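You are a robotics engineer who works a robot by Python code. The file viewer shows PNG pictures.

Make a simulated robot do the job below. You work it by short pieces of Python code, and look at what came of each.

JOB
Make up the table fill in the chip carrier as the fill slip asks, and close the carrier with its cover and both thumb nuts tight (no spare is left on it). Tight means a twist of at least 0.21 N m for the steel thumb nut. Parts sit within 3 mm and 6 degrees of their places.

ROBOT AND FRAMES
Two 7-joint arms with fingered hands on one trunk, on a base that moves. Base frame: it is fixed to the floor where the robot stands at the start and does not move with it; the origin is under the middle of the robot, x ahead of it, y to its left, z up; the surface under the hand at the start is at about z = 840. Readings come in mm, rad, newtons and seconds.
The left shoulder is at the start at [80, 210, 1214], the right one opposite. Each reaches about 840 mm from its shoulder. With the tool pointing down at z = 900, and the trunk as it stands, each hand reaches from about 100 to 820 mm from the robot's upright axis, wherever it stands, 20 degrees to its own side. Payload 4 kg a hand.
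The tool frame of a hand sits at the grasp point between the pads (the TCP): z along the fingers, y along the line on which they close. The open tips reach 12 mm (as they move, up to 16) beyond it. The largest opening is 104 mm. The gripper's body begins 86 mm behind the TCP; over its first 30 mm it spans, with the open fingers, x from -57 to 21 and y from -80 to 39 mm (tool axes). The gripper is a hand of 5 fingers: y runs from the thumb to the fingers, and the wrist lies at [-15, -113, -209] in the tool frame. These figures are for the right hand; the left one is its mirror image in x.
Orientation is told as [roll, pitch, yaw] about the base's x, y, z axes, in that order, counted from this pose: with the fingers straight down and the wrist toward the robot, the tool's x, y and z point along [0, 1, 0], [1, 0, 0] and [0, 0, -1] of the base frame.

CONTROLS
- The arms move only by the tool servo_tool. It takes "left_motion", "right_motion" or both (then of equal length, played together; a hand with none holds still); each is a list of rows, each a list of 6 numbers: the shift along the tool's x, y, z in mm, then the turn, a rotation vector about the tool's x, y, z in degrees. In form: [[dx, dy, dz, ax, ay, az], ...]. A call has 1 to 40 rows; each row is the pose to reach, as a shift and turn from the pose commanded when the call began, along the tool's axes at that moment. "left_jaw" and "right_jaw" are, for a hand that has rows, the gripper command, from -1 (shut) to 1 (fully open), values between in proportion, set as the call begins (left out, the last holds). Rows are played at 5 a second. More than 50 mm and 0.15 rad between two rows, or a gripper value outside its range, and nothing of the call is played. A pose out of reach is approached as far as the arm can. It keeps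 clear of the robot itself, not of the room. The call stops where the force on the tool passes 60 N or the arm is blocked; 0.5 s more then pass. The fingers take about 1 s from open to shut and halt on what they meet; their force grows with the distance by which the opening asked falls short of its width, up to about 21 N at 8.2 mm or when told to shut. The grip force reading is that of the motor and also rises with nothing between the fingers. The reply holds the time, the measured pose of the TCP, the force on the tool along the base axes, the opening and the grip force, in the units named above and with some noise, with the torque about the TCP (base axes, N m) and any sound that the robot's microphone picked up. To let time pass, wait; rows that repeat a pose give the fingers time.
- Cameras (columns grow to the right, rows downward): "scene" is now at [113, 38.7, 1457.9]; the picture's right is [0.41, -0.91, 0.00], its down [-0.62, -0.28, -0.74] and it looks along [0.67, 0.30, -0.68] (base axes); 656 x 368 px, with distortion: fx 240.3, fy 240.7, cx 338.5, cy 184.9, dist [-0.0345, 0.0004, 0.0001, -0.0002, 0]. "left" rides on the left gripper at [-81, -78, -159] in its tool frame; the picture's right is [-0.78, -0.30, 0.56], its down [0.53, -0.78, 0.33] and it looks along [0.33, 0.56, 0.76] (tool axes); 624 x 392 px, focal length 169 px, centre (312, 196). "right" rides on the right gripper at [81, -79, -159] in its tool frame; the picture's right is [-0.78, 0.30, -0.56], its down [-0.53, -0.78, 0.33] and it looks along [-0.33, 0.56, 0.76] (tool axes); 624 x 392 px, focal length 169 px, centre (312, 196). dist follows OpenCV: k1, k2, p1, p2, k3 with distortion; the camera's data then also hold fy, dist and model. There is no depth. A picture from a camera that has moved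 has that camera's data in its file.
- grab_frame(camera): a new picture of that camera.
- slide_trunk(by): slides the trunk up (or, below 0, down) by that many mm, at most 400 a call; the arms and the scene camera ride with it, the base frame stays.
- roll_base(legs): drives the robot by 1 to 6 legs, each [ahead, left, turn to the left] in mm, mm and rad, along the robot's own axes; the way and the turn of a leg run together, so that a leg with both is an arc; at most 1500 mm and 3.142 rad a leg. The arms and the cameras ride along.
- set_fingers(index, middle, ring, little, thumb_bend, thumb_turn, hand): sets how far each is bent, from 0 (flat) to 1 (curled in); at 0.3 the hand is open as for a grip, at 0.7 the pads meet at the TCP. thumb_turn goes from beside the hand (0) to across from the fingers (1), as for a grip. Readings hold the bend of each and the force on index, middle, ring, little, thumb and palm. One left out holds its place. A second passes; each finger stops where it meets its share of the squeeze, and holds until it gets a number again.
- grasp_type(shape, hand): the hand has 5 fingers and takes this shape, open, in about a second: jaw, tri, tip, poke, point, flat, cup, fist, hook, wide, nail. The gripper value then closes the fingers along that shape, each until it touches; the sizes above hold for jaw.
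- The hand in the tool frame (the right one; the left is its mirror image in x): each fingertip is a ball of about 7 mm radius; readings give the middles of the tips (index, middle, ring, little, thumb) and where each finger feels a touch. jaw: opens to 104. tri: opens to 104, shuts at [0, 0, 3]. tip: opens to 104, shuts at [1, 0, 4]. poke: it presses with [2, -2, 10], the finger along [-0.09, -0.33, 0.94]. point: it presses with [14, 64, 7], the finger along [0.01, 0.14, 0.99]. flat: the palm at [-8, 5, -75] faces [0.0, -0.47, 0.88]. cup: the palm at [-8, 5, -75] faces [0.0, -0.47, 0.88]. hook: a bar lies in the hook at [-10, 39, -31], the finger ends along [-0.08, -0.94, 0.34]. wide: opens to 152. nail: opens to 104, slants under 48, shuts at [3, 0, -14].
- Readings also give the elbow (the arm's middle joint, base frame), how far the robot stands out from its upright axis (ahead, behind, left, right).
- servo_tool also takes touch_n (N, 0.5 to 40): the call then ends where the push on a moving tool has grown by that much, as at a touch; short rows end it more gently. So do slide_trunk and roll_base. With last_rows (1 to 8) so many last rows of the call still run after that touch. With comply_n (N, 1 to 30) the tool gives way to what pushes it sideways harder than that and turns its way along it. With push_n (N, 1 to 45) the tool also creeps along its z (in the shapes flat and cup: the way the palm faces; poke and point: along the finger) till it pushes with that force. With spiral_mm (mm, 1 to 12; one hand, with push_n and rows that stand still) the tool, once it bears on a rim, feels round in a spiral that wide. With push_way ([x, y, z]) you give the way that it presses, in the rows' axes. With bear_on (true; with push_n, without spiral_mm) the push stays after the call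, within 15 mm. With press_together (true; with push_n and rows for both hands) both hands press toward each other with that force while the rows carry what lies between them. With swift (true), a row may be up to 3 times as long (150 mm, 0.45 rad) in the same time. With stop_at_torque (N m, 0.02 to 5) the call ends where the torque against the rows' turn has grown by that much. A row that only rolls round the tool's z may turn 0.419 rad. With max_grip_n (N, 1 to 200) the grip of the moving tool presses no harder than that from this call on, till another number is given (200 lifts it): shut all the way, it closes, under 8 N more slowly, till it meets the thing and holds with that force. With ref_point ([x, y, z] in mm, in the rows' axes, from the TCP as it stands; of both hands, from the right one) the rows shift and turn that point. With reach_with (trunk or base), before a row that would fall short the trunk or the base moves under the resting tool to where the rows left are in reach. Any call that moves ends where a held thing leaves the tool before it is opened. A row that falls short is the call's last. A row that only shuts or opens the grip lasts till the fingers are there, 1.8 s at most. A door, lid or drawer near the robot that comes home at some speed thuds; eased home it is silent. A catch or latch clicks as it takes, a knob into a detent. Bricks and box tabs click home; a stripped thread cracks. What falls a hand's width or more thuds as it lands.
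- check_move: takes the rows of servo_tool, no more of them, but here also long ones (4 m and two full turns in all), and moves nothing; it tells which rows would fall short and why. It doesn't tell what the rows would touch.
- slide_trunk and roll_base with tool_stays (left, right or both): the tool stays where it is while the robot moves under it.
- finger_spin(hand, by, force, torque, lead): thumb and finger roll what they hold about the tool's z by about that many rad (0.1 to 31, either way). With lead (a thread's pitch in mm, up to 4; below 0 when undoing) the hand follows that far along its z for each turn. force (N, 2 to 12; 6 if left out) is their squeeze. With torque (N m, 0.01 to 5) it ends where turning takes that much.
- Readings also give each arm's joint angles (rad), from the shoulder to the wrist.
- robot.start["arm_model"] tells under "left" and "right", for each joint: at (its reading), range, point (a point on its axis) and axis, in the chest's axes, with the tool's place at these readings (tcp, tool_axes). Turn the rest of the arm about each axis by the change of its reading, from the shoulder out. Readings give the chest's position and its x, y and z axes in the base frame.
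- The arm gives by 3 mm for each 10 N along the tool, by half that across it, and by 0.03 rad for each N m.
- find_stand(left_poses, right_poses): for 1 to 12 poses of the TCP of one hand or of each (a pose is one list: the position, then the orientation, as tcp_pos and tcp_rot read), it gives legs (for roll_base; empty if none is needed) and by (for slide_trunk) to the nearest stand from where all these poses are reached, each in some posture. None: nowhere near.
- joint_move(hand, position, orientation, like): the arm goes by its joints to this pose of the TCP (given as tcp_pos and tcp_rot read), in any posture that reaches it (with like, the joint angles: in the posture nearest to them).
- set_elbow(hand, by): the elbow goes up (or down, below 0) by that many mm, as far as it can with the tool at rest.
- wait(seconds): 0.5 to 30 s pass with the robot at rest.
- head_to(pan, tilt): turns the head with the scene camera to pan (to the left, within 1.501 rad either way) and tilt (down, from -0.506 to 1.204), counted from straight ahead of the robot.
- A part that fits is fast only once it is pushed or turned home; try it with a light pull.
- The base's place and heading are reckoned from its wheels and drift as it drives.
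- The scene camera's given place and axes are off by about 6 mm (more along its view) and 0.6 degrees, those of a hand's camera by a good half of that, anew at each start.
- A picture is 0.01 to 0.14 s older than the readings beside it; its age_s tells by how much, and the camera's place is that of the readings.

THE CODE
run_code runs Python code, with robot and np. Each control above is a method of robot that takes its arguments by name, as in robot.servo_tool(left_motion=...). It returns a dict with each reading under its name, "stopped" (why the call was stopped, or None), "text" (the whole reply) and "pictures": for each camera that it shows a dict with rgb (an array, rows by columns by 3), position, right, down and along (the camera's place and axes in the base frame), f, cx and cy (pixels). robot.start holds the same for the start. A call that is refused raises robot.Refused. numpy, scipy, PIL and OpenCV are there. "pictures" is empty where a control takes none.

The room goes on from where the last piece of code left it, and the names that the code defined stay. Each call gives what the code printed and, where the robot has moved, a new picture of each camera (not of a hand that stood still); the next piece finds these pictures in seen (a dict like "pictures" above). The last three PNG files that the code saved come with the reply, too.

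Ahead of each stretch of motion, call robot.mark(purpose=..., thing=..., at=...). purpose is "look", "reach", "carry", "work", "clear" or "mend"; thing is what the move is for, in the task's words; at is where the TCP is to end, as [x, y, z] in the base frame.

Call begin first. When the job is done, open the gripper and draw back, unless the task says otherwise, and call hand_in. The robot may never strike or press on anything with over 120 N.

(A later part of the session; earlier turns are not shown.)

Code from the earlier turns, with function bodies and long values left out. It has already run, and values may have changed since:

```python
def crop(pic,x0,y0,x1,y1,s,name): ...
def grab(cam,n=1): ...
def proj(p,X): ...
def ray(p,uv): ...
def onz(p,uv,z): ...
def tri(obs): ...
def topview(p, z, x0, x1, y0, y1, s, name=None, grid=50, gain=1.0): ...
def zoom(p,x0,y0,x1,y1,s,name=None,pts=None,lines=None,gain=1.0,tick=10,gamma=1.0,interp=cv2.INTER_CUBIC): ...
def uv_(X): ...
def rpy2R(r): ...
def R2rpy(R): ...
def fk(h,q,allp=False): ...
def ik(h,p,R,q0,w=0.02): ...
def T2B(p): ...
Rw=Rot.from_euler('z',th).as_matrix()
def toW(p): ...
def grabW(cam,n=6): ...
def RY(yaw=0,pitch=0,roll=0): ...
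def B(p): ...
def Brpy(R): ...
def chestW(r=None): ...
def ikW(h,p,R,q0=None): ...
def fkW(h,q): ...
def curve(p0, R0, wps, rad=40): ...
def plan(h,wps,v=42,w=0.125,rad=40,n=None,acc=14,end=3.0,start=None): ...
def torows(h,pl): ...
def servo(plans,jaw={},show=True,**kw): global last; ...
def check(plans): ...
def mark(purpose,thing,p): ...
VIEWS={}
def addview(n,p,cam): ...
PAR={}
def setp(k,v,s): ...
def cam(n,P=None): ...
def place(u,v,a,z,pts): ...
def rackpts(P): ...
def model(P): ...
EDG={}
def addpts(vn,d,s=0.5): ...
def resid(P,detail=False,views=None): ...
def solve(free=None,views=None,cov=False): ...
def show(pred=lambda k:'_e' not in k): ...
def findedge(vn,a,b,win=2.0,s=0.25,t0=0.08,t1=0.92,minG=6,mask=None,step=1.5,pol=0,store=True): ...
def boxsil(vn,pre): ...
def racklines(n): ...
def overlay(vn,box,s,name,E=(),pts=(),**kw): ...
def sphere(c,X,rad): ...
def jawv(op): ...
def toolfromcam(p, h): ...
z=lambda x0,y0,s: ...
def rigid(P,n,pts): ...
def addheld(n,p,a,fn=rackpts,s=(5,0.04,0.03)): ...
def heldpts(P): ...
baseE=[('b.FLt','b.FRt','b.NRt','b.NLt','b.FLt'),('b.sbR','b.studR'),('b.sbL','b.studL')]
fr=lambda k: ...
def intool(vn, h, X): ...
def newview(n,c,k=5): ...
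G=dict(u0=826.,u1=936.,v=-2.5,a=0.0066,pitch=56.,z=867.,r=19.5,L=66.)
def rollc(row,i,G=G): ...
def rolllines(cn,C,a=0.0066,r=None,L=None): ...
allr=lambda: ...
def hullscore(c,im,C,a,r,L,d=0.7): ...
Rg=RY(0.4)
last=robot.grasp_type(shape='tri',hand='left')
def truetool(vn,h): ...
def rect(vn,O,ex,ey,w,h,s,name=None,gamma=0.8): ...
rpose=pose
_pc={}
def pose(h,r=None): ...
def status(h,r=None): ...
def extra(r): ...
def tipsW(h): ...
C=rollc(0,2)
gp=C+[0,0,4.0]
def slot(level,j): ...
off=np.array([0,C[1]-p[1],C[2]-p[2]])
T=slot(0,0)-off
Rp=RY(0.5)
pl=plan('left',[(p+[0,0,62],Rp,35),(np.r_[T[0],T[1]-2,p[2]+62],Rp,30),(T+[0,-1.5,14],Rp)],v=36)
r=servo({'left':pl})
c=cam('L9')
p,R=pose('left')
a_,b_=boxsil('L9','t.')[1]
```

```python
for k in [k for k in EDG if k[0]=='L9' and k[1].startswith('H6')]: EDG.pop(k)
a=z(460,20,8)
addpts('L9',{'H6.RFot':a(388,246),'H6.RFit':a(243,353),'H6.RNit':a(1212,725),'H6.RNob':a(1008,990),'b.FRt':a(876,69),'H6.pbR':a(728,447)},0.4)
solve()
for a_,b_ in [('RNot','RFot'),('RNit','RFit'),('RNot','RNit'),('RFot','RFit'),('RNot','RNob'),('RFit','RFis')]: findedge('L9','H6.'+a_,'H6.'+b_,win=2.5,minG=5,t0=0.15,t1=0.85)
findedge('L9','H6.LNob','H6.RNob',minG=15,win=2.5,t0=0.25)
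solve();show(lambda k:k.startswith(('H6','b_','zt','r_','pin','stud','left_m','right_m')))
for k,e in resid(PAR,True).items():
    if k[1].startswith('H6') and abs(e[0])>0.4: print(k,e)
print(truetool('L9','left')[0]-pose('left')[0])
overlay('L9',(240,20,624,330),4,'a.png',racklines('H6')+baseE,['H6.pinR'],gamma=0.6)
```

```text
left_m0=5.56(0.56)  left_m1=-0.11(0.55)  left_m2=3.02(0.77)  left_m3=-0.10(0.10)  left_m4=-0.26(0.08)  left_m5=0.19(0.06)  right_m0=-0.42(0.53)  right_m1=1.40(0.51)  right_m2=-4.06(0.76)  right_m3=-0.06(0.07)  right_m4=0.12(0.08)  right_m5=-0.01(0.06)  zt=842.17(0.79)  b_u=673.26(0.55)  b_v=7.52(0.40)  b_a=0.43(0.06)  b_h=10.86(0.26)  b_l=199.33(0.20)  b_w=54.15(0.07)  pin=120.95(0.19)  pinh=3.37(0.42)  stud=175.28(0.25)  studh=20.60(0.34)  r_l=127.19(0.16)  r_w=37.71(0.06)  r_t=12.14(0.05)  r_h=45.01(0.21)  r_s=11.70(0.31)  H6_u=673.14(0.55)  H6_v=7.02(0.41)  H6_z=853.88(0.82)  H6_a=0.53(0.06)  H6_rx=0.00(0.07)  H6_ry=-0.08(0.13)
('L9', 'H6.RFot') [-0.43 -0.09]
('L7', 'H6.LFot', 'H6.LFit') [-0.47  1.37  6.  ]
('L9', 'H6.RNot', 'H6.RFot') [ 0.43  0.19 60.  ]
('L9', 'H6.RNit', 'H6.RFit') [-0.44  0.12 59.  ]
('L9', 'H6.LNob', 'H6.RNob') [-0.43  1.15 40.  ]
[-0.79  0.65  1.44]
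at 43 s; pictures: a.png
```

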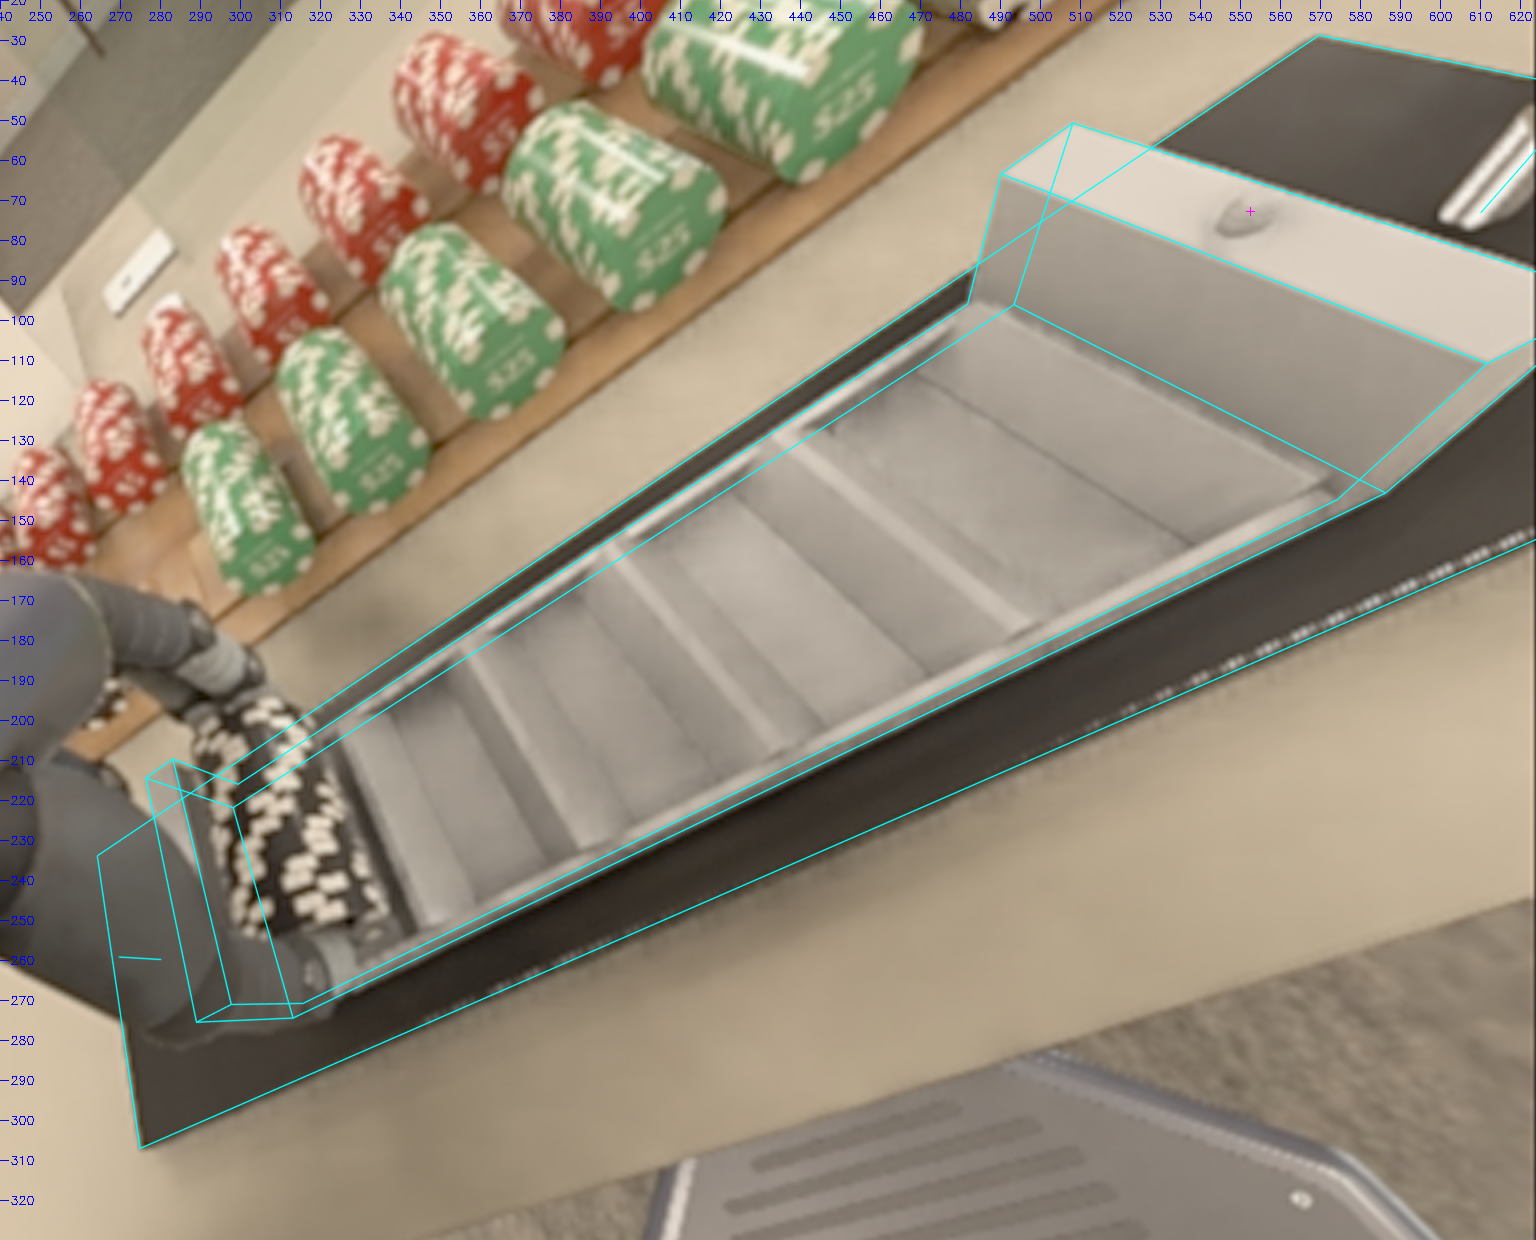

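```python
def slot(level,j): 
    y=(2-j)*46.0
    return np.array([673.15-0.009*y,7.1+y,853.5+45.5*level+22.8])
def lower(h,T,R,over=4.0,tn=3.0,**kw):
    p,_=pose(h);zs=[];zz=p[2]
    while zz>T[2]-over:
        zz-=(4.5 if zz>T[2]+6.5 else 1.8);zs.append(zz)
    pl=[]
    for i,zz in enumerate(zs):
        f=min(1,(i+1)/1.5);pl.append((np.r_[p[:2]+(T[:2]-p[:2])*f,zz],R))
    return servo({h:pl},touch_n=tn,**kw)
T=slot(0,0)-off+[0.4,-0.3,0];print(T)
r=lower('left',T,Rp)
newview('L10','left');p,R=pose('left')
overlay('L10',(240,150,480,330),7,'a.png',rolllines(None,slot(0,0))+racklines('H6'),gamma=0.7)
```

```text
[672.72  99.85 879.55]
t 45.4 rows 7 stopped stopped in row 7 (left hand): the force on the tool changed by as much as was asked; the commanded pose now lies on the row's line, as far along as the tool got 
  left p=[672.  100.  880.7] rpy=[0.05 0.2  0.47] rd=[-1.5 -0.9 -1.3] F=[ 0.4 -0.8 -1.4] T=[-0.02 -0.03 -0.05] open=59.6 grip=11.7 ff=[6.4, 5.3, 0.0, 0.1, 11.6, 0.0] elbow=[ 415.  371. 1023.] touch=[[-8.1, 33.2, 4.2], [9.0, 32.9, 4.0], None, None, [-0.1, -32.9, 3.0]]
at 45 s; pictures: scene, left, a.png
```

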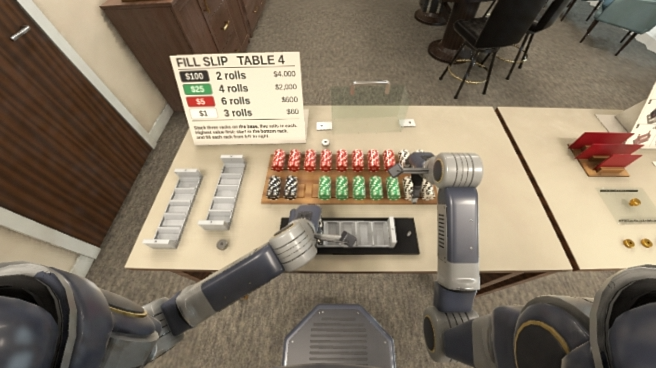

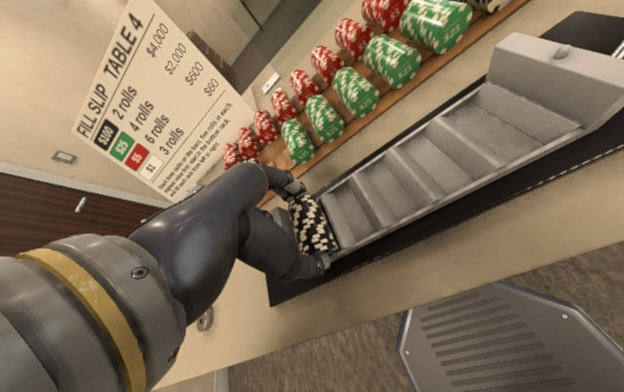

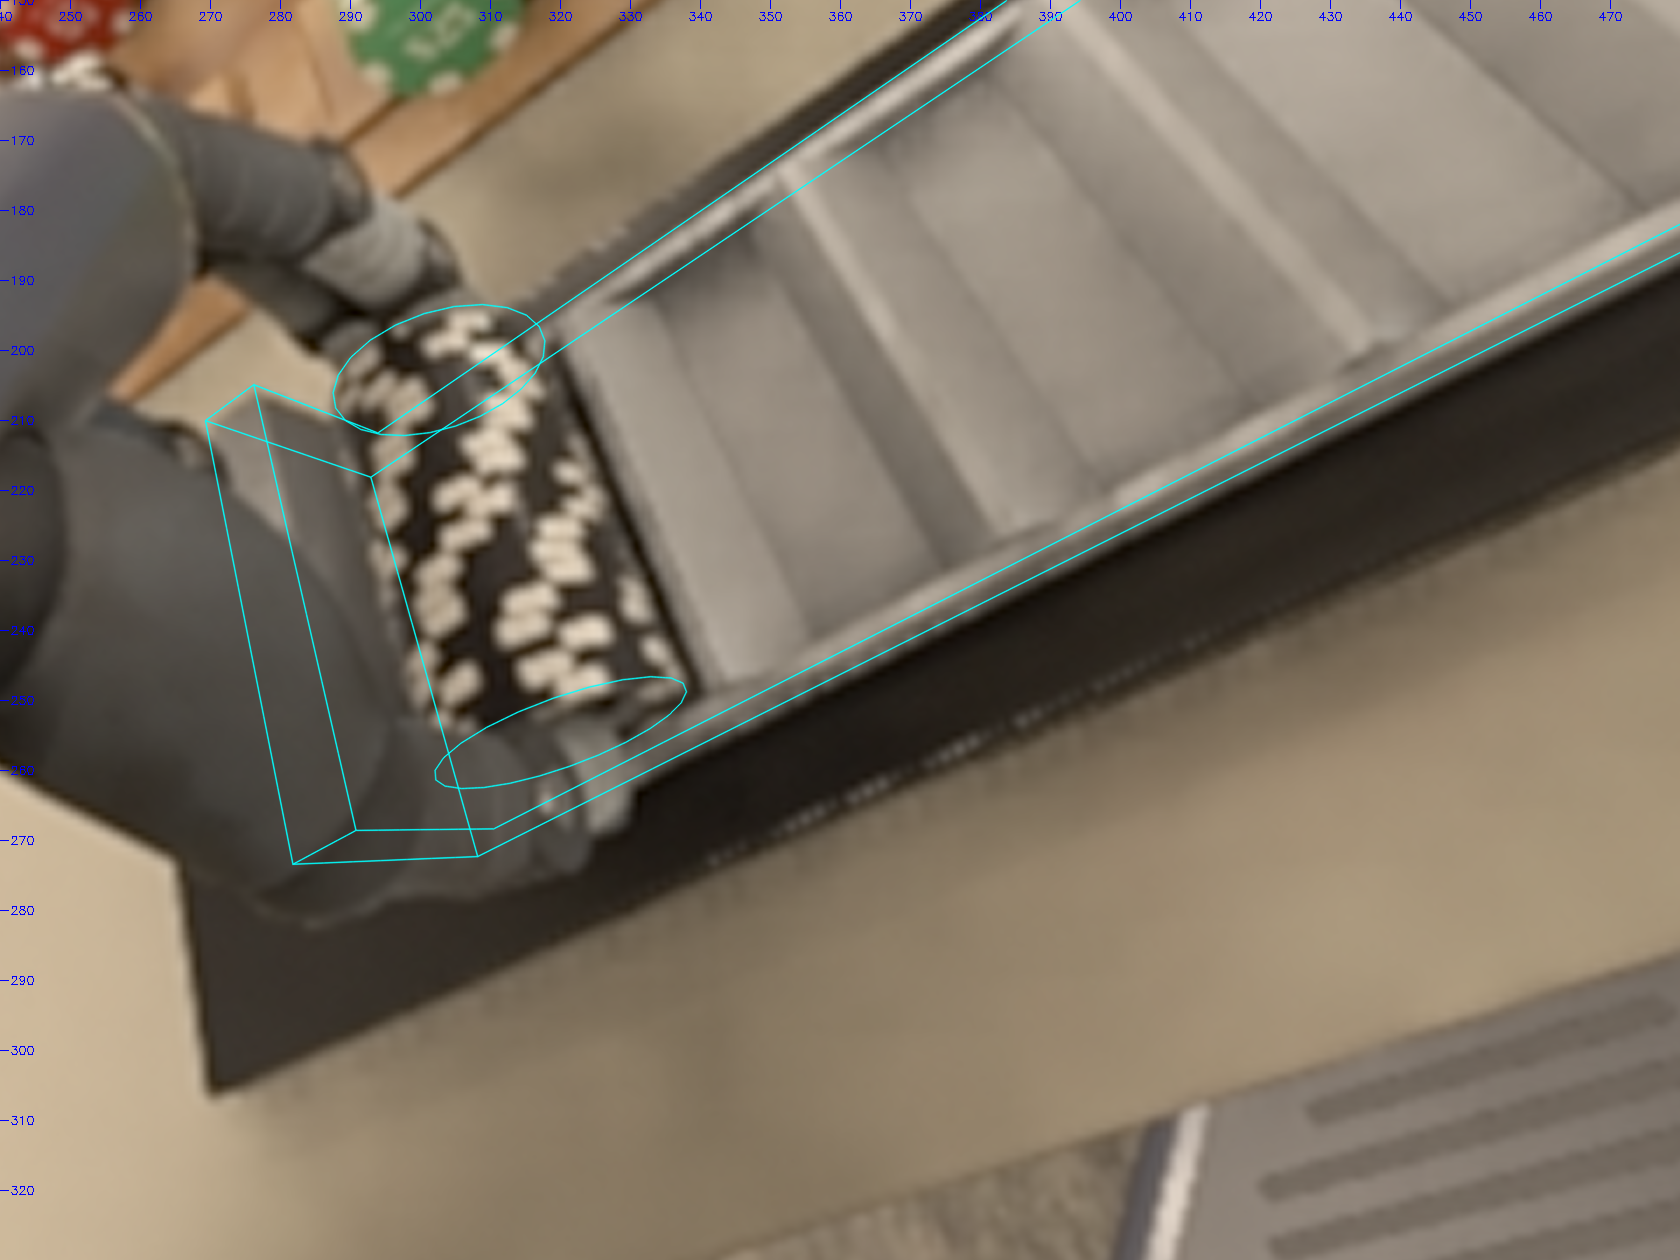

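```python
Rg=RY(0.4);Rp=RY(0.5)
def goto_roll(h,row,i,thing,zc,hold=2,other=None,ojaw=None):
    C=rollc(row,i);gp=C+[0,0,4.0];p,R=pose(h)
    mark('reach',thing,gp)
    wp=[(np.r_[p[:2],zc],Rg,25)] if zc>p[2]+5 else []
    zt=max(zc,935)
    wp+=[(np.r_[gp[0]-(25 if zt>960 else 0),gp[1],zt],Rg,35)]+([(gp+[0,0,30],Rg,15)] if zt>960 else [])+[(gp,Rg)]
    pl={h:[(p,R)]*hold+plan(h,wp,v=38)};jw={h:jawv(84)}
    if other: pl.update(other);jw.update(ojaw or {})
    r=servo(pl,jaw=jw);return C
def grip(h,C,f=12):
    p,R=pose(h);gp=C+[0,0,4.0];e=gp-p
    if np.abs(e).max()>6: raise RuntimeError('off '+str(e))
    r=servo({h:[(p+e*(np.abs(e)>1.5),R)]*3},jaw={h:-1},max_grip_n=f)
    p,R=pose(h);t=np.array(r[h+'_fingertips']);print('  tips',t[[0,1,4]].tolist())
    return np.array([((t[0,1]+t[1,1])/2+t[4,1])/2,C[1]-p[1],C[2]-p[2]])
def carry(h,lev,j,off,thing,hold=0):
    p,R=pose(h);T=slot(lev,j)-off;mark('carry',thing,T)
    zc=853.5+45.5*(lev+1)+6+19.5+8-off[2]
    dv=-1.5 if j==0 else (1.5 if j==4 else 0)
    wp=[(np.r_[p[:2],max(p[2]+62,zc if p[0]<880 else p[2]+62)],Rp,35)]
    if p[0]>=880: wp+=[(np.r_[810,p[1]+(T[1]-p[1])*0.45,max(zc,p[2]+62)],Rp,35)]
    wp+=[(np.r_[T[0],T[1]+dv,max(zc,p[2]+62)],Rp,25),(T+[0,dv,14],Rp)]
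    r=servo({h:[(p,R)]*hold+plan(h,wp,v=36)})
    t=np.array(r[h+'_fingertips']);off=off.copy();off[0]=((t[0,1]+t[1,1])/2+t[4,1])/2;print('  tips',t[[0,1,4]].tolist(),'off',off.round(1))
    if r['stopped'] or not 56<r[h+'_opening']<66: raise RuntimeError('carry')
    return off
C=goto_roll('left',0,1,'black $100 roll',935)
newview('S11','scene');newview('R11','right')
overlay('S11',(265,195,435,270),9,'c.png',rolllines(None,slot(0,0))+racklines('H6'),gamma=0.8)
```

```text
t 49.0 rows 12 stopped None 
  left p=[823.8 188.1 870.2] rpy=[-0.03 -0.02  0.25] rd=[-0.3 -0.9 -0.8] F=[ 1.5  0.8 -0.4] T=[ 0.01  0.03 -0.02] open=83.7 grip=0.1 ff=[0.0, 0.1, 0.0, 0.1, 0.0, 0.0] elbow=[ 455.  353. 1021.] touch=None
at 49 s; pictures: scene, left, c.png
```

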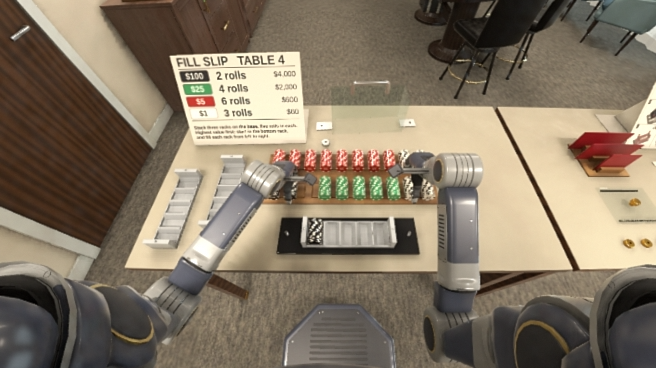

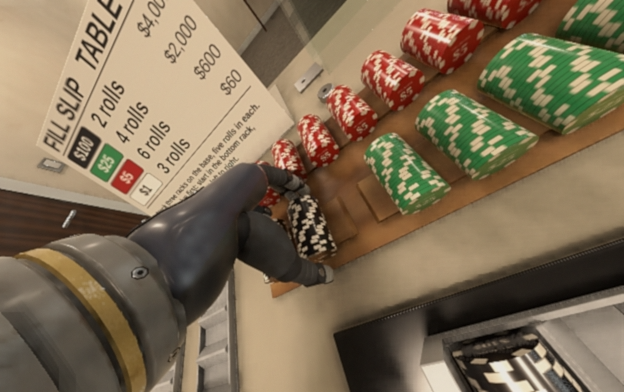

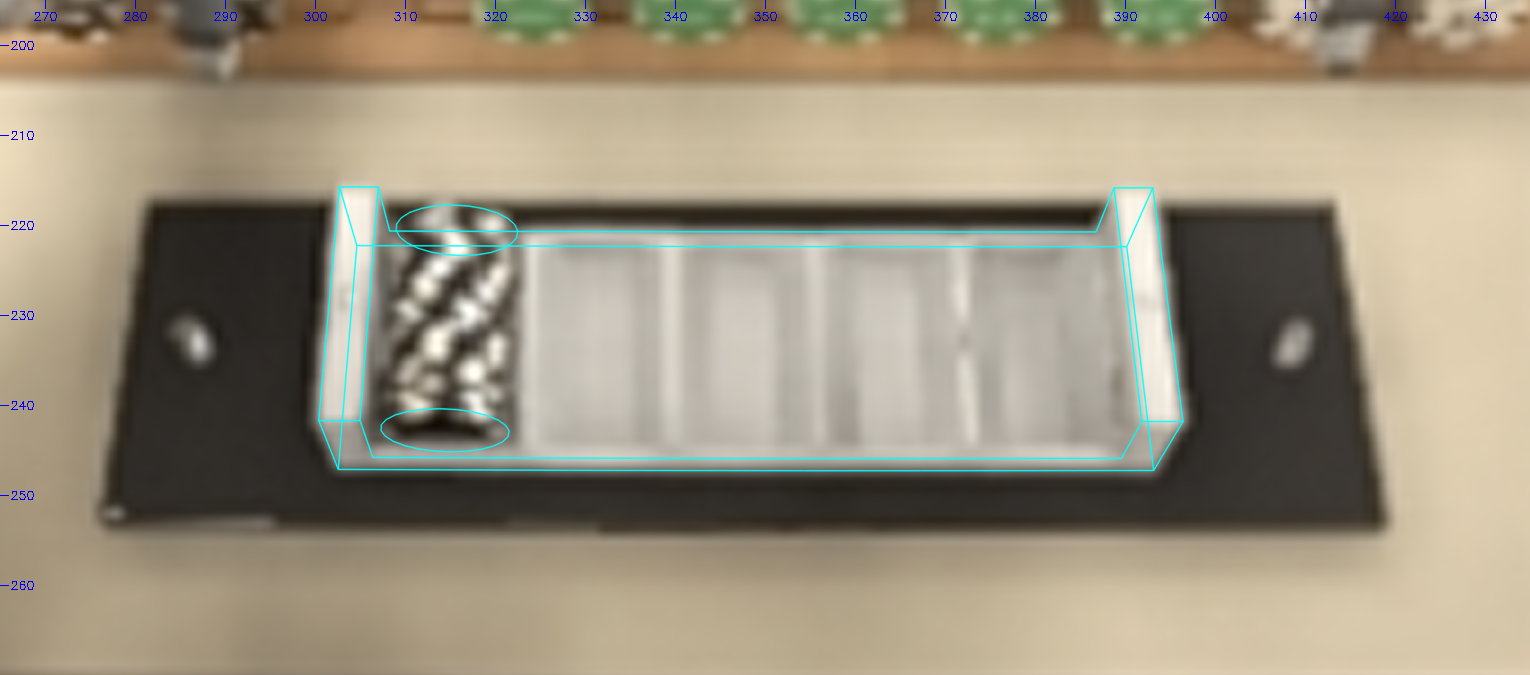

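```python
def grip(h,C,f=12):
    p,R=pose(h);e=C+[0,0,4.0]-p
    if np.abs(e).max()>3.5:
        servo({h:[(p+e/2,R),(p+e,R)]});p,R=pose(h)
    r=servo({h:[(p,R)]},jaw={h:-1},max_grip_n=f)
    p,R=pose(h);t=np.array(r[h+'_fingertips']);print('  tips',t[[0,1,4]].tolist())
    if not 56<r[h+'_opening']<67: raise RuntimeError('grip')
    return np.array([((t[0,1]+t[1,1])/2+t[4,1])/2,C[1]-p[1],C[2]-p[2]])
CORR={'left':np.array([0.4,-0.3,0]),'right':np.array([0.,0,0])}
def setdown(h,lev,j,off):
    T=slot(lev,j)-off+CORR[h];r=lower(h,T,Rp);p,R=pose(h);print('  roll err',(p-T).round(1));return p-T
def shot(h,lev,js,name='a.png',extraE=()):
    vn=newview('T'+h[0],h,3);box=(240,130,480,330) if h=='left' else (144,130,384,330)
    overlay(vn,box,6,name,[l for j in js for l in rolllines(None,slot(lev,j),0.009)]+list(extraE),gamma=0.7)
off=grip('left',C)
off=carry('left',0,1,off,'black $100 roll',hold=0)
e=setdown('left',0,1,off)
shot('left',0,[0,1],extraE=racklines('H6'))
```

```text
t 50.7 rows 1 stopped None 
  left p=[823.7 188.1 870.5] rpy=[-0.04 -0.06  0.29] rd=[-0.3 -0.8 -0.9] F=[-0.2  0.3 -0.1] T=[ 0.01  0.01 -0.01] open=60.2 grip=12.3 ff=[6.2, 6.0, 0.1, 0.0, 12.1, 0.0] elbow=[ 455.  353. 1021.] touch=[[-8.4, 31.6, 3.7], [9.2, 32.6, 4.9], None, None, [-0.5, -33.7, 2.9]]
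  tips [[-8.0, 36.7, 4.5], [8.9, 36.9, 3.5], [0.6, -38.5, 1.8]]
t 53.4 rows 11 stopped None 
  left p=[673.7  53.5 893.6] rpy=[0.02 0.14 0.27] rd=[ 0.5 -1.3 -0.3] F=[-0.1  0.1 -2.5] T=[ 0.02 -0.01  0.  ] open=61.0 grip=12.0 ff=[5.9, 5.7, 0.0, 0.0, 11.7, 0.0] elbow=[ 426.  318. 1006.] touch=[[-8.6, 31.4, 4.2], [9.4, 31.9, 4.3], None, None, [0.0, -34.6, 3.7]]
  tips [[-9.2, 37.7, 3.9], [8.9, 36.9, 3.5], [0.6, -38.5, 1.8]] off [-0.6 -1.1 -2.5]
t 55.2 rows 8 stopped stopped in row 7 (left hand): the force on the tool changed by as much as was asked; the commanded pose now lies on the row's line, as far along as the tool got 
  left p=[671.7  53.3 879.4] rpy=[0.07 0.16 0.86] rd=[-0.1 -1.6 -1.2] F=[ 0.   0.  -1.4] T=[-0.01 -0.04 -0.04] open=60.5 grip=11.8 ff=[6.4, 5.6, 0.1, 0.1, 12.1, 0.0] elbow=[ 429.  328. 1009.] touch=[[-8.6, 31.7, 3.5], [8.8, 31.4, 4.5], None, None, [-0.4, -34.3, 3.6]]
  roll err [-2.1 -0.6  0.7]
at 55 s; pictures: scene, left, a.png
```

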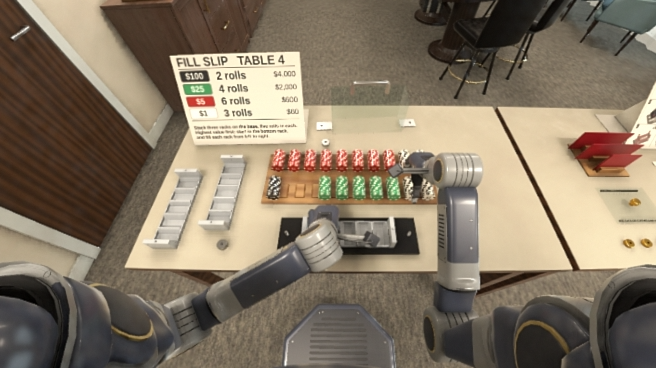

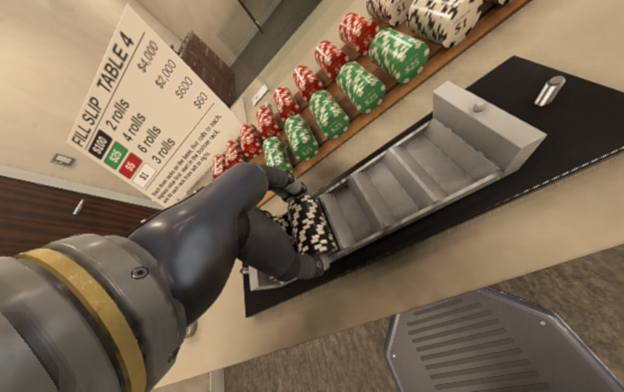

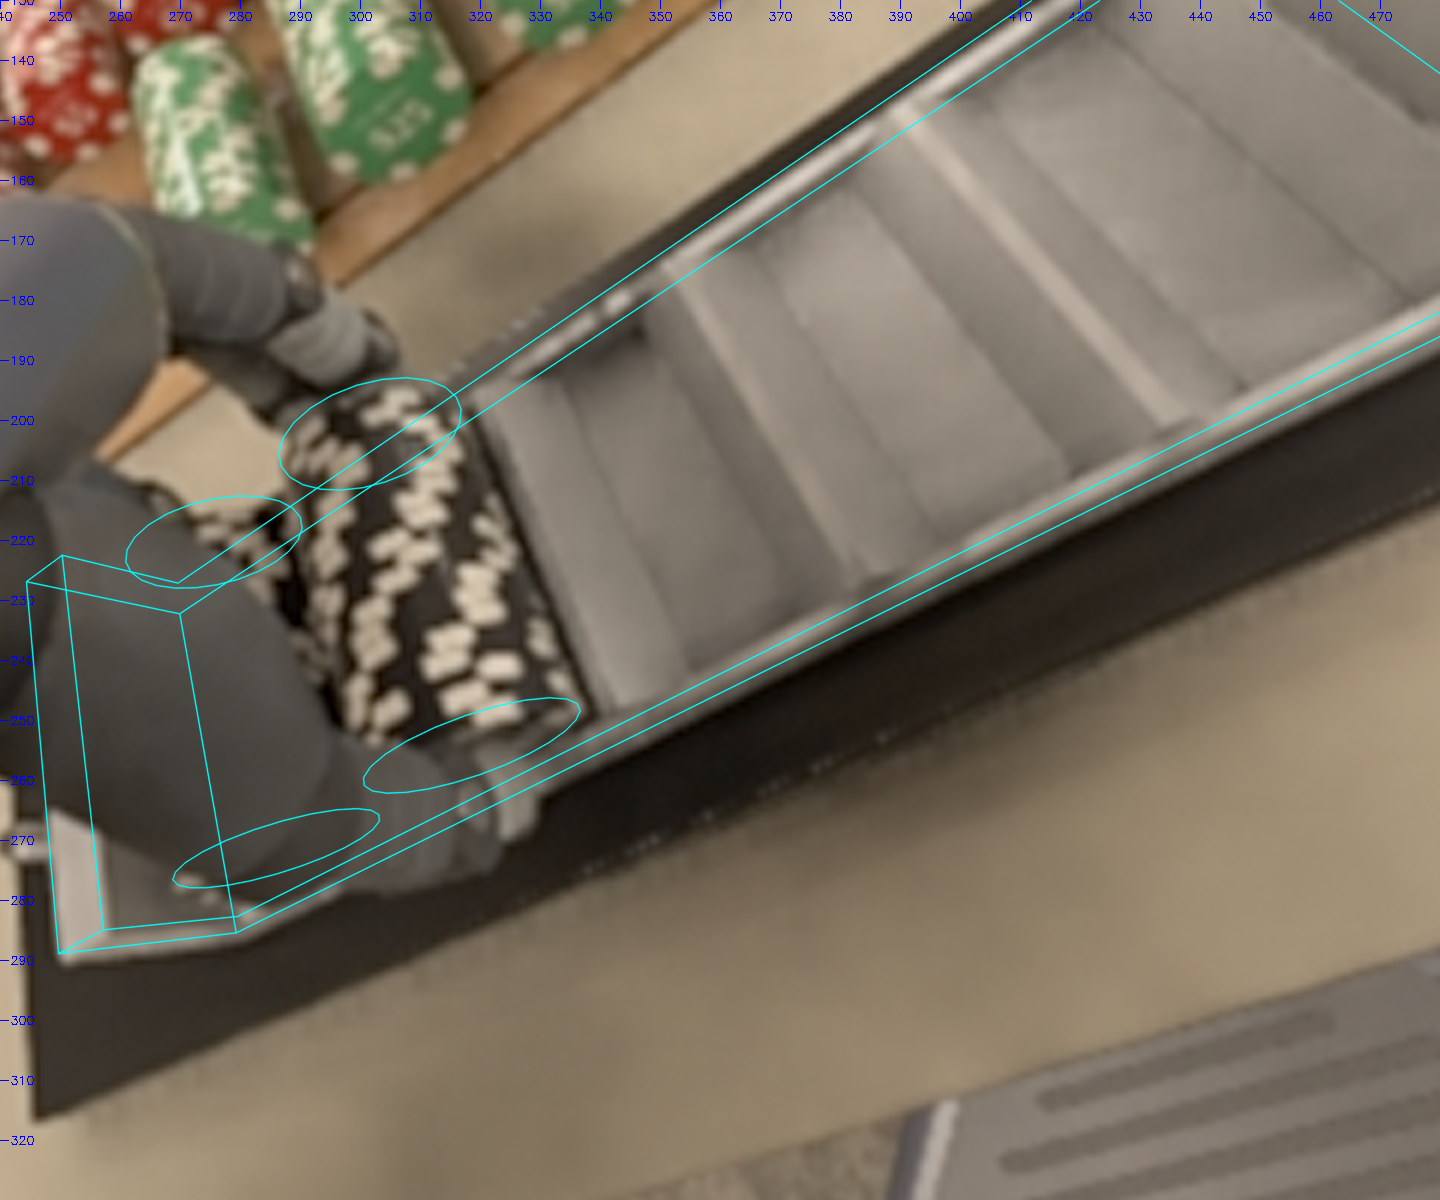

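```python
CORR['left']=np.array([1.1,0,0])
RA=RY(90.3)
p,R=pose('left')
plL=[(p,R)]*2+plan('left',[(np.r_[p[:2],955],Rp,35),([760,290,965],RY(55),60),([813.8,397.8,925],RA)],v=42)
C=rollc(0,5);gp=C+[0,0,5.0];pr,Rr=pose('right')
plR=[(pr,Rr)]*7+plan('right',[(np.r_[gp[:2],945],Rg,40),(gp,Rg)],v=30)
print(len(plL),len(plR),check({'left':plL,'right':plR}))
```

```text
20 16 every row is in reach
left fingertips at the last pose, as now bent (base frame): [[697.0, 617.0, 921.0], [680.0, 613.0, 920.0], [674.0, 570.0, 990.0], [663.0, 565.0, 995.0], [707.0, 542.0, 922.0]]
right fingertips at the last pose, as now bent (base frame): [[855.0, 189.0, 869.0], [859.0, 172.0, 869.0], [806.0, 141.0, 928.0], [808.0, 130.0, 935.0], [755.0, 154.0, 869.0]]
at 55 s; pictures: scene
```

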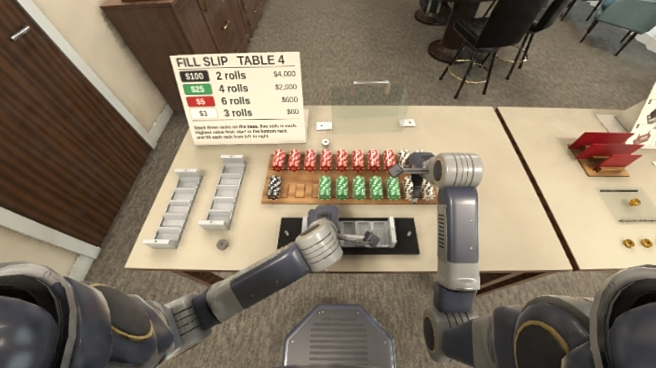

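```python
mark('reach','green $25 roll',gp)
r=servo({'left':plL,'right':plR},jaw={'left':jawv(88),'right':jawv(84)})
newview('L12','left');newview('R12','right');newview('S12','scene')
off=grip('right',C)
off=carry('right',0,2,off,'green $25 roll')
p,R=pose('right');vn=newview('R13','right')
overlay('R13',(100,90,400,330),5,'a.png',rolllines(None,p+off)+[l for j in(0,1) for l in rolllines(None,slot(0,j),0.009)]+racklines('H6')+baseE,gamma=0.7)
overlay('L12',(200,80,470,330),5,'b.png',racklines('A'),['A.pinL','A.pinR'],gamma=0.8)
```

```text
t 61.1 rows 20 stopped None 
  left p=[813.6 396.7 925.1] rpy=[ 0.02  0.06 90.07] rd=[ 0.5  1.7 -0.5] F=[-0.2 -0.  -0.6] T=[-0.    0.02  0.  ] open=88.3 grip=0.0 ff=[0.0, 0.1, 0.1, 0.0, 0.0, 0.1] elbow=[ 520.  344. 1045.] touch=None
  right p=[826.4 -30.3 871.6] rpy=[0.   0.2  0.46] rd=[-2.3  2.3  0.1] F=[0.9 0.5 0.1] T=[-0.01 -0.01  0.03] open=84.5 grip=0.1 ff=[0.0, 0.0, 0.0, 0.0, 0.1, 0.0] elbow=[ 446. -173. 1001.] touch=None
t 62.8 rows 1 stopped None 
  right p=[826.3 -30.4 871.2] rpy=[0.   0.22 0.46] rd=[-2.3  2.3  0.1] F=[ 0.2 -0.5  0.1] T=[0.03 0.   0.01] open=60.0 grip=12.0 ff=[5.6, 5.9, 0.1, 0.0, 11.3, 0.0] elbow=[ 446. -173. 1001.] touch=[[7.8, 32.4, 4.1], [-8.6, 32.4, 3.6], None, None, [0.4, -34.4, 3.5]]
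  tips [[8.1, 36.6, 4.0], [-8.2, 36.7, 5.4], [-0.3, -39.2, 2.6]]
t 65.2 rows 10 stopped None 
  right p=[673.3   6.6 895.2] rpy=[-0.1  -0.08  0.51] rd=[-1.4 -0.4 -1.3] F=[-0.3 -0.9 -2.1] T=[-0.02 -0.01  0.01] open=60.0 grip=12.1 ff=[5.4, 5.5, 0.1, 0.0, 10.9, 0.1] elbow=[ 350. -201.  997.] touch=[[7.5, 31.7, 4.3], [-9.5, 31.8, 4.5], None, None, [-0.4, -33.4, 2.3]]
  tips [[8.3, 36.1, 4.0], [-8.9, 36.2, 3.3], [0.1, -40.6, 3.0]] off [-2.2  1.4 -3.2]
at 65 s; pictures: scene, right, left, a.png, b.png
```

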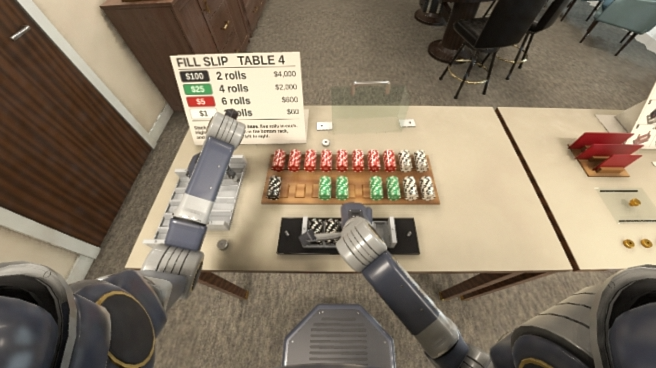

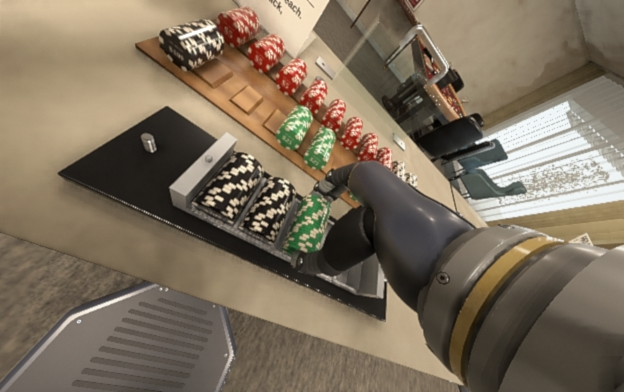

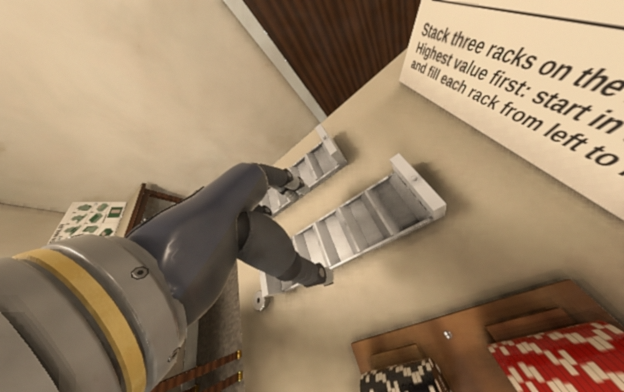

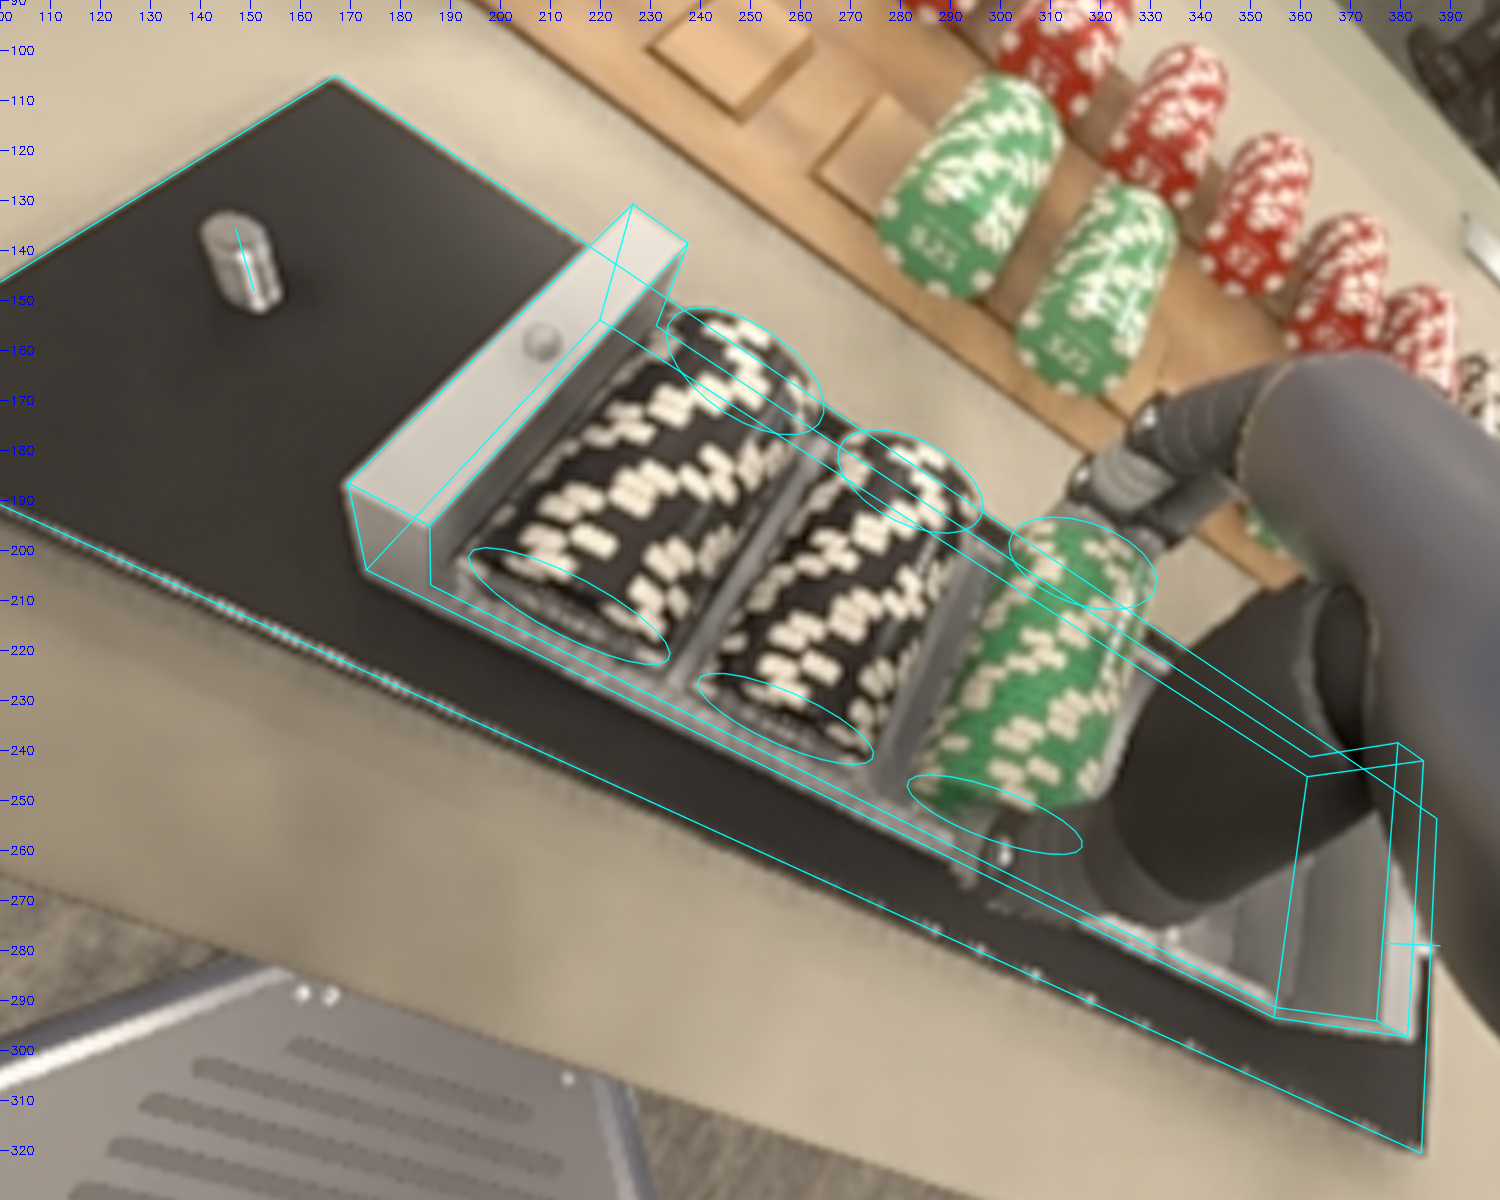

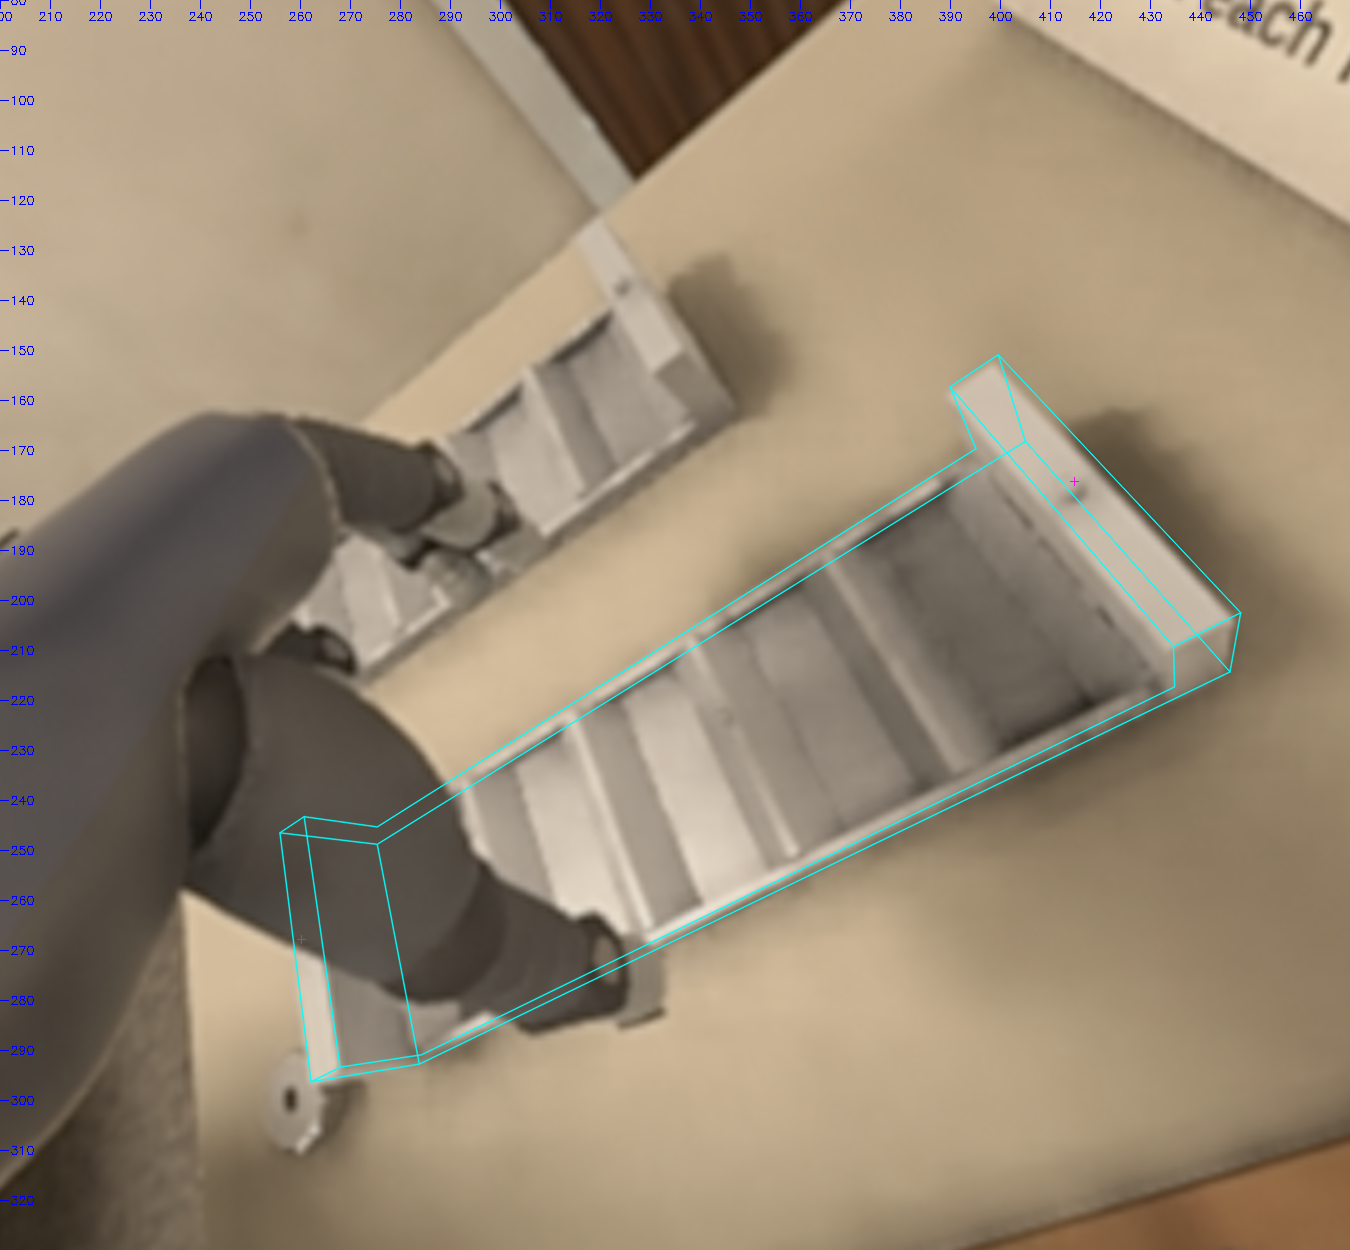

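```python
def yoff(h):
    t=np.array(last[h+'_fingertips']);a=[((t[0,1]+t[1,1])/2+t[4,1])/2];c=last.get(h+'_touch')
    if c and all(c[i] is not None for i in(0,1,4)): a.append(((c[0][1]+c[1][1])/2+c[4][1])/2)
    return float(np.mean(a))
def grip(h,C,f=12):
    p,R=pose(h);e=C+[0,0,4.0]-p
    if np.abs(e).max()>3.5:
        servo({h:[(p+e/2,R),(p+e,R)]});p,R=pose(h)
    r=servo({h:[(p,R)]},jaw={h:-1},max_grip_n=f)
    p,R=pose(h)
    if not 56<r[h+'_opening']<67: raise RuntimeError('grip')
    return np.array([yoff(h),C[1]-p[1],C[2]-p[2]])
def carry(h,lev,j,off,thing,hold=0):
    p,R=pose(h);T=slot(lev,j)-off;mark('carry',thing,T)
    zc=max(853.5+45.5*(lev+1)+6+19.5+8-off[2],p[2]+62)
    dv=-1.5 if j==0 else (1.5 if j==4 else 0)
    wp=[(np.r_[p[:2],zc if p[0]<880 else p[2]+62],Rp,35)]
    if p[0]>=880 and lev>0: wp+=[(np.r_[800,p[1]+(T[1]-p[1])*0.55,zc],Rp,35)]
    wp+=[(np.r_[T[0],T[1]+dv,zc],Rp,25),(T+[0,dv,14],Rp)]
    r=servo({h:[(p,R)]*hold+plan(h,wp,v=36)})
    if r['stopped'] or not 56<r[h+'_opening']<66: raise RuntimeError('carry')
    off=off.copy();off[0]=(off[0]+yoff(h))/2;print('  off',off.round(1))
    return off
def goto_roll(h,row,i,thing,zc,hold=2):
    C=rollc(row,i);gp=C+[0,0,5.2];p,R=pose(h)
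    mark('reach',thing,gp)
    if zc>960: wp=[(np.r_[p[:2],zc],Rg,25),(np.r_[775,p[1]+(gp[1]-p[1])*(0.75 if row==0 else 0.4),zc],Rg,40),(gp+[0,0,55],Rg,30),(gp,Rg)]
    else: wp=[(np.r_[p[:2],zc],Rg,25),(np.r_[gp[:2],zc],Rg,35),(gp,Rg)]
    r=servo({h:[(p,R)]*hold+plan(h,wp,v=38)},jaw={h:jawv(84)})
    if r['stopped']: raise RuntimeError('goto')
    return C
off[0]=-1.3
e=setdown('right',0,2,off)
shot('right',0,[0,1,2],'a.png',racklines('H6'))
assert abs(e[2])<2.5
C=goto_roll('right',0,6,'green $25 roll',930)
off=grip('right',C)
off=carry('right',0,3,off,'green $25 roll')
e=setdown('right',0,3,off)
shot('right',0,[0,1,2,3],'b.png',racklines('H6'))
```

```text
t 66.8 rows 7 stopped stopped in row 5 (right hand): the force on the tool changed by as much as was asked; the commanded pose now lies on the row's line, as far along as the tool got 
  right p=[674.7   6.3 881.4] rpy=[-0.11 -0.13  0.4 ] rd=[-0.4 -0.3 -0.4] F=[-0.3 -0.4 -0.7] T=[-0.02  0.05  0.02] open=60.0 grip=11.1 ff=[5.4, 5.7, 0.0, 0.0, 11.1, 0.1] elbow=[ 346. -204.  996.] touch=[[8.5, 32.2, 4.3], [-8.8, 31.1, 4.1], None, None, [0.5, -33.9, 1.8]]
  roll err [0.2 0.5 1.9]
t 70.4 rows 12 stopped None 
  right p=[826.3 -81.7 873.1] rpy=[-0.12 -0.17  0.39] rd=[-2.6  0.3 -0.9] F=[ 0.1 -0.1 -0.3] T=[-0.02 -0.    0.02] open=84.1 grip=0.1 ff=[0.1, 0.0, 0.1, 0.1, 0.0, 0.0] elbow=[ 429. -175.  998.] touch=None
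t 72.1 rows 1 stopped None 
  right p=[826.1 -81.5 873.2] rpy=[-0.12 -0.21  0.44] rd=[-2.5  0.3 -0.9] F=[ 0.2 -0.6  0.7] T=[ 0.01 -0.02  0.02] open=59.5 grip=12.0 ff=[6.3, 5.7, 0.0, 0.0, 11.4, 0.0] elbow=[ 428. -179.  994.] touch=[[7.7, 31.5, 4.6], [-9.5, 31.7, 4.7], None, None, [-0.1, -33.6, 2.0]]
t 74.6 rows 10 stopped None 
  right p=[673.1 -40.5 895.8] rpy=[0.32 0.24 0.47] rd=[-2.9  1.1  0.6] F=[ 0.5  0.2 -2. ] T=[-0.05  0.01  0.01] open=60.6 grip=11.9 ff=[6.1, 5.6, 0.0, 0.0, 11.6, 0.0] elbow=[ 316. -205. 1004.] touch=[[8.3, 32.5, 4.1], [-9.1, 32.2, 4.0], None, None, [0.3, -34.5, 3.3]]
  off [-1.  -1.6 -5.2]
t 76.4 rows 8 stopped stopped in row 6 (right hand): the force on the tool changed by as much as was asked; the commanded pose now lies on the row's line, as far along as the tool got 
  right p=[674.9 -36.7 883.6] rpy=[-0.14 -0.21  0.46] rd=[-1.4 -0.2 -1.3] F=[ 0.2 -0.7 -1.4] T=[-0.01  0.   -0.04] open=60.6 grip=11.8 ff=[6.3, 5.6, 0.1, 0.0, 11.7, 0.0] elbow=[ 316. -207. 1007.] touch=[[7.7, 31.5, 4.2], [-9.4, 31.7, 3.8], None, None, [-0.3, -34.5, 3.5]]
  roll err [0.3 0.5 2.1]
at 76 s; pictures: scene, right, a.png, b.png
```

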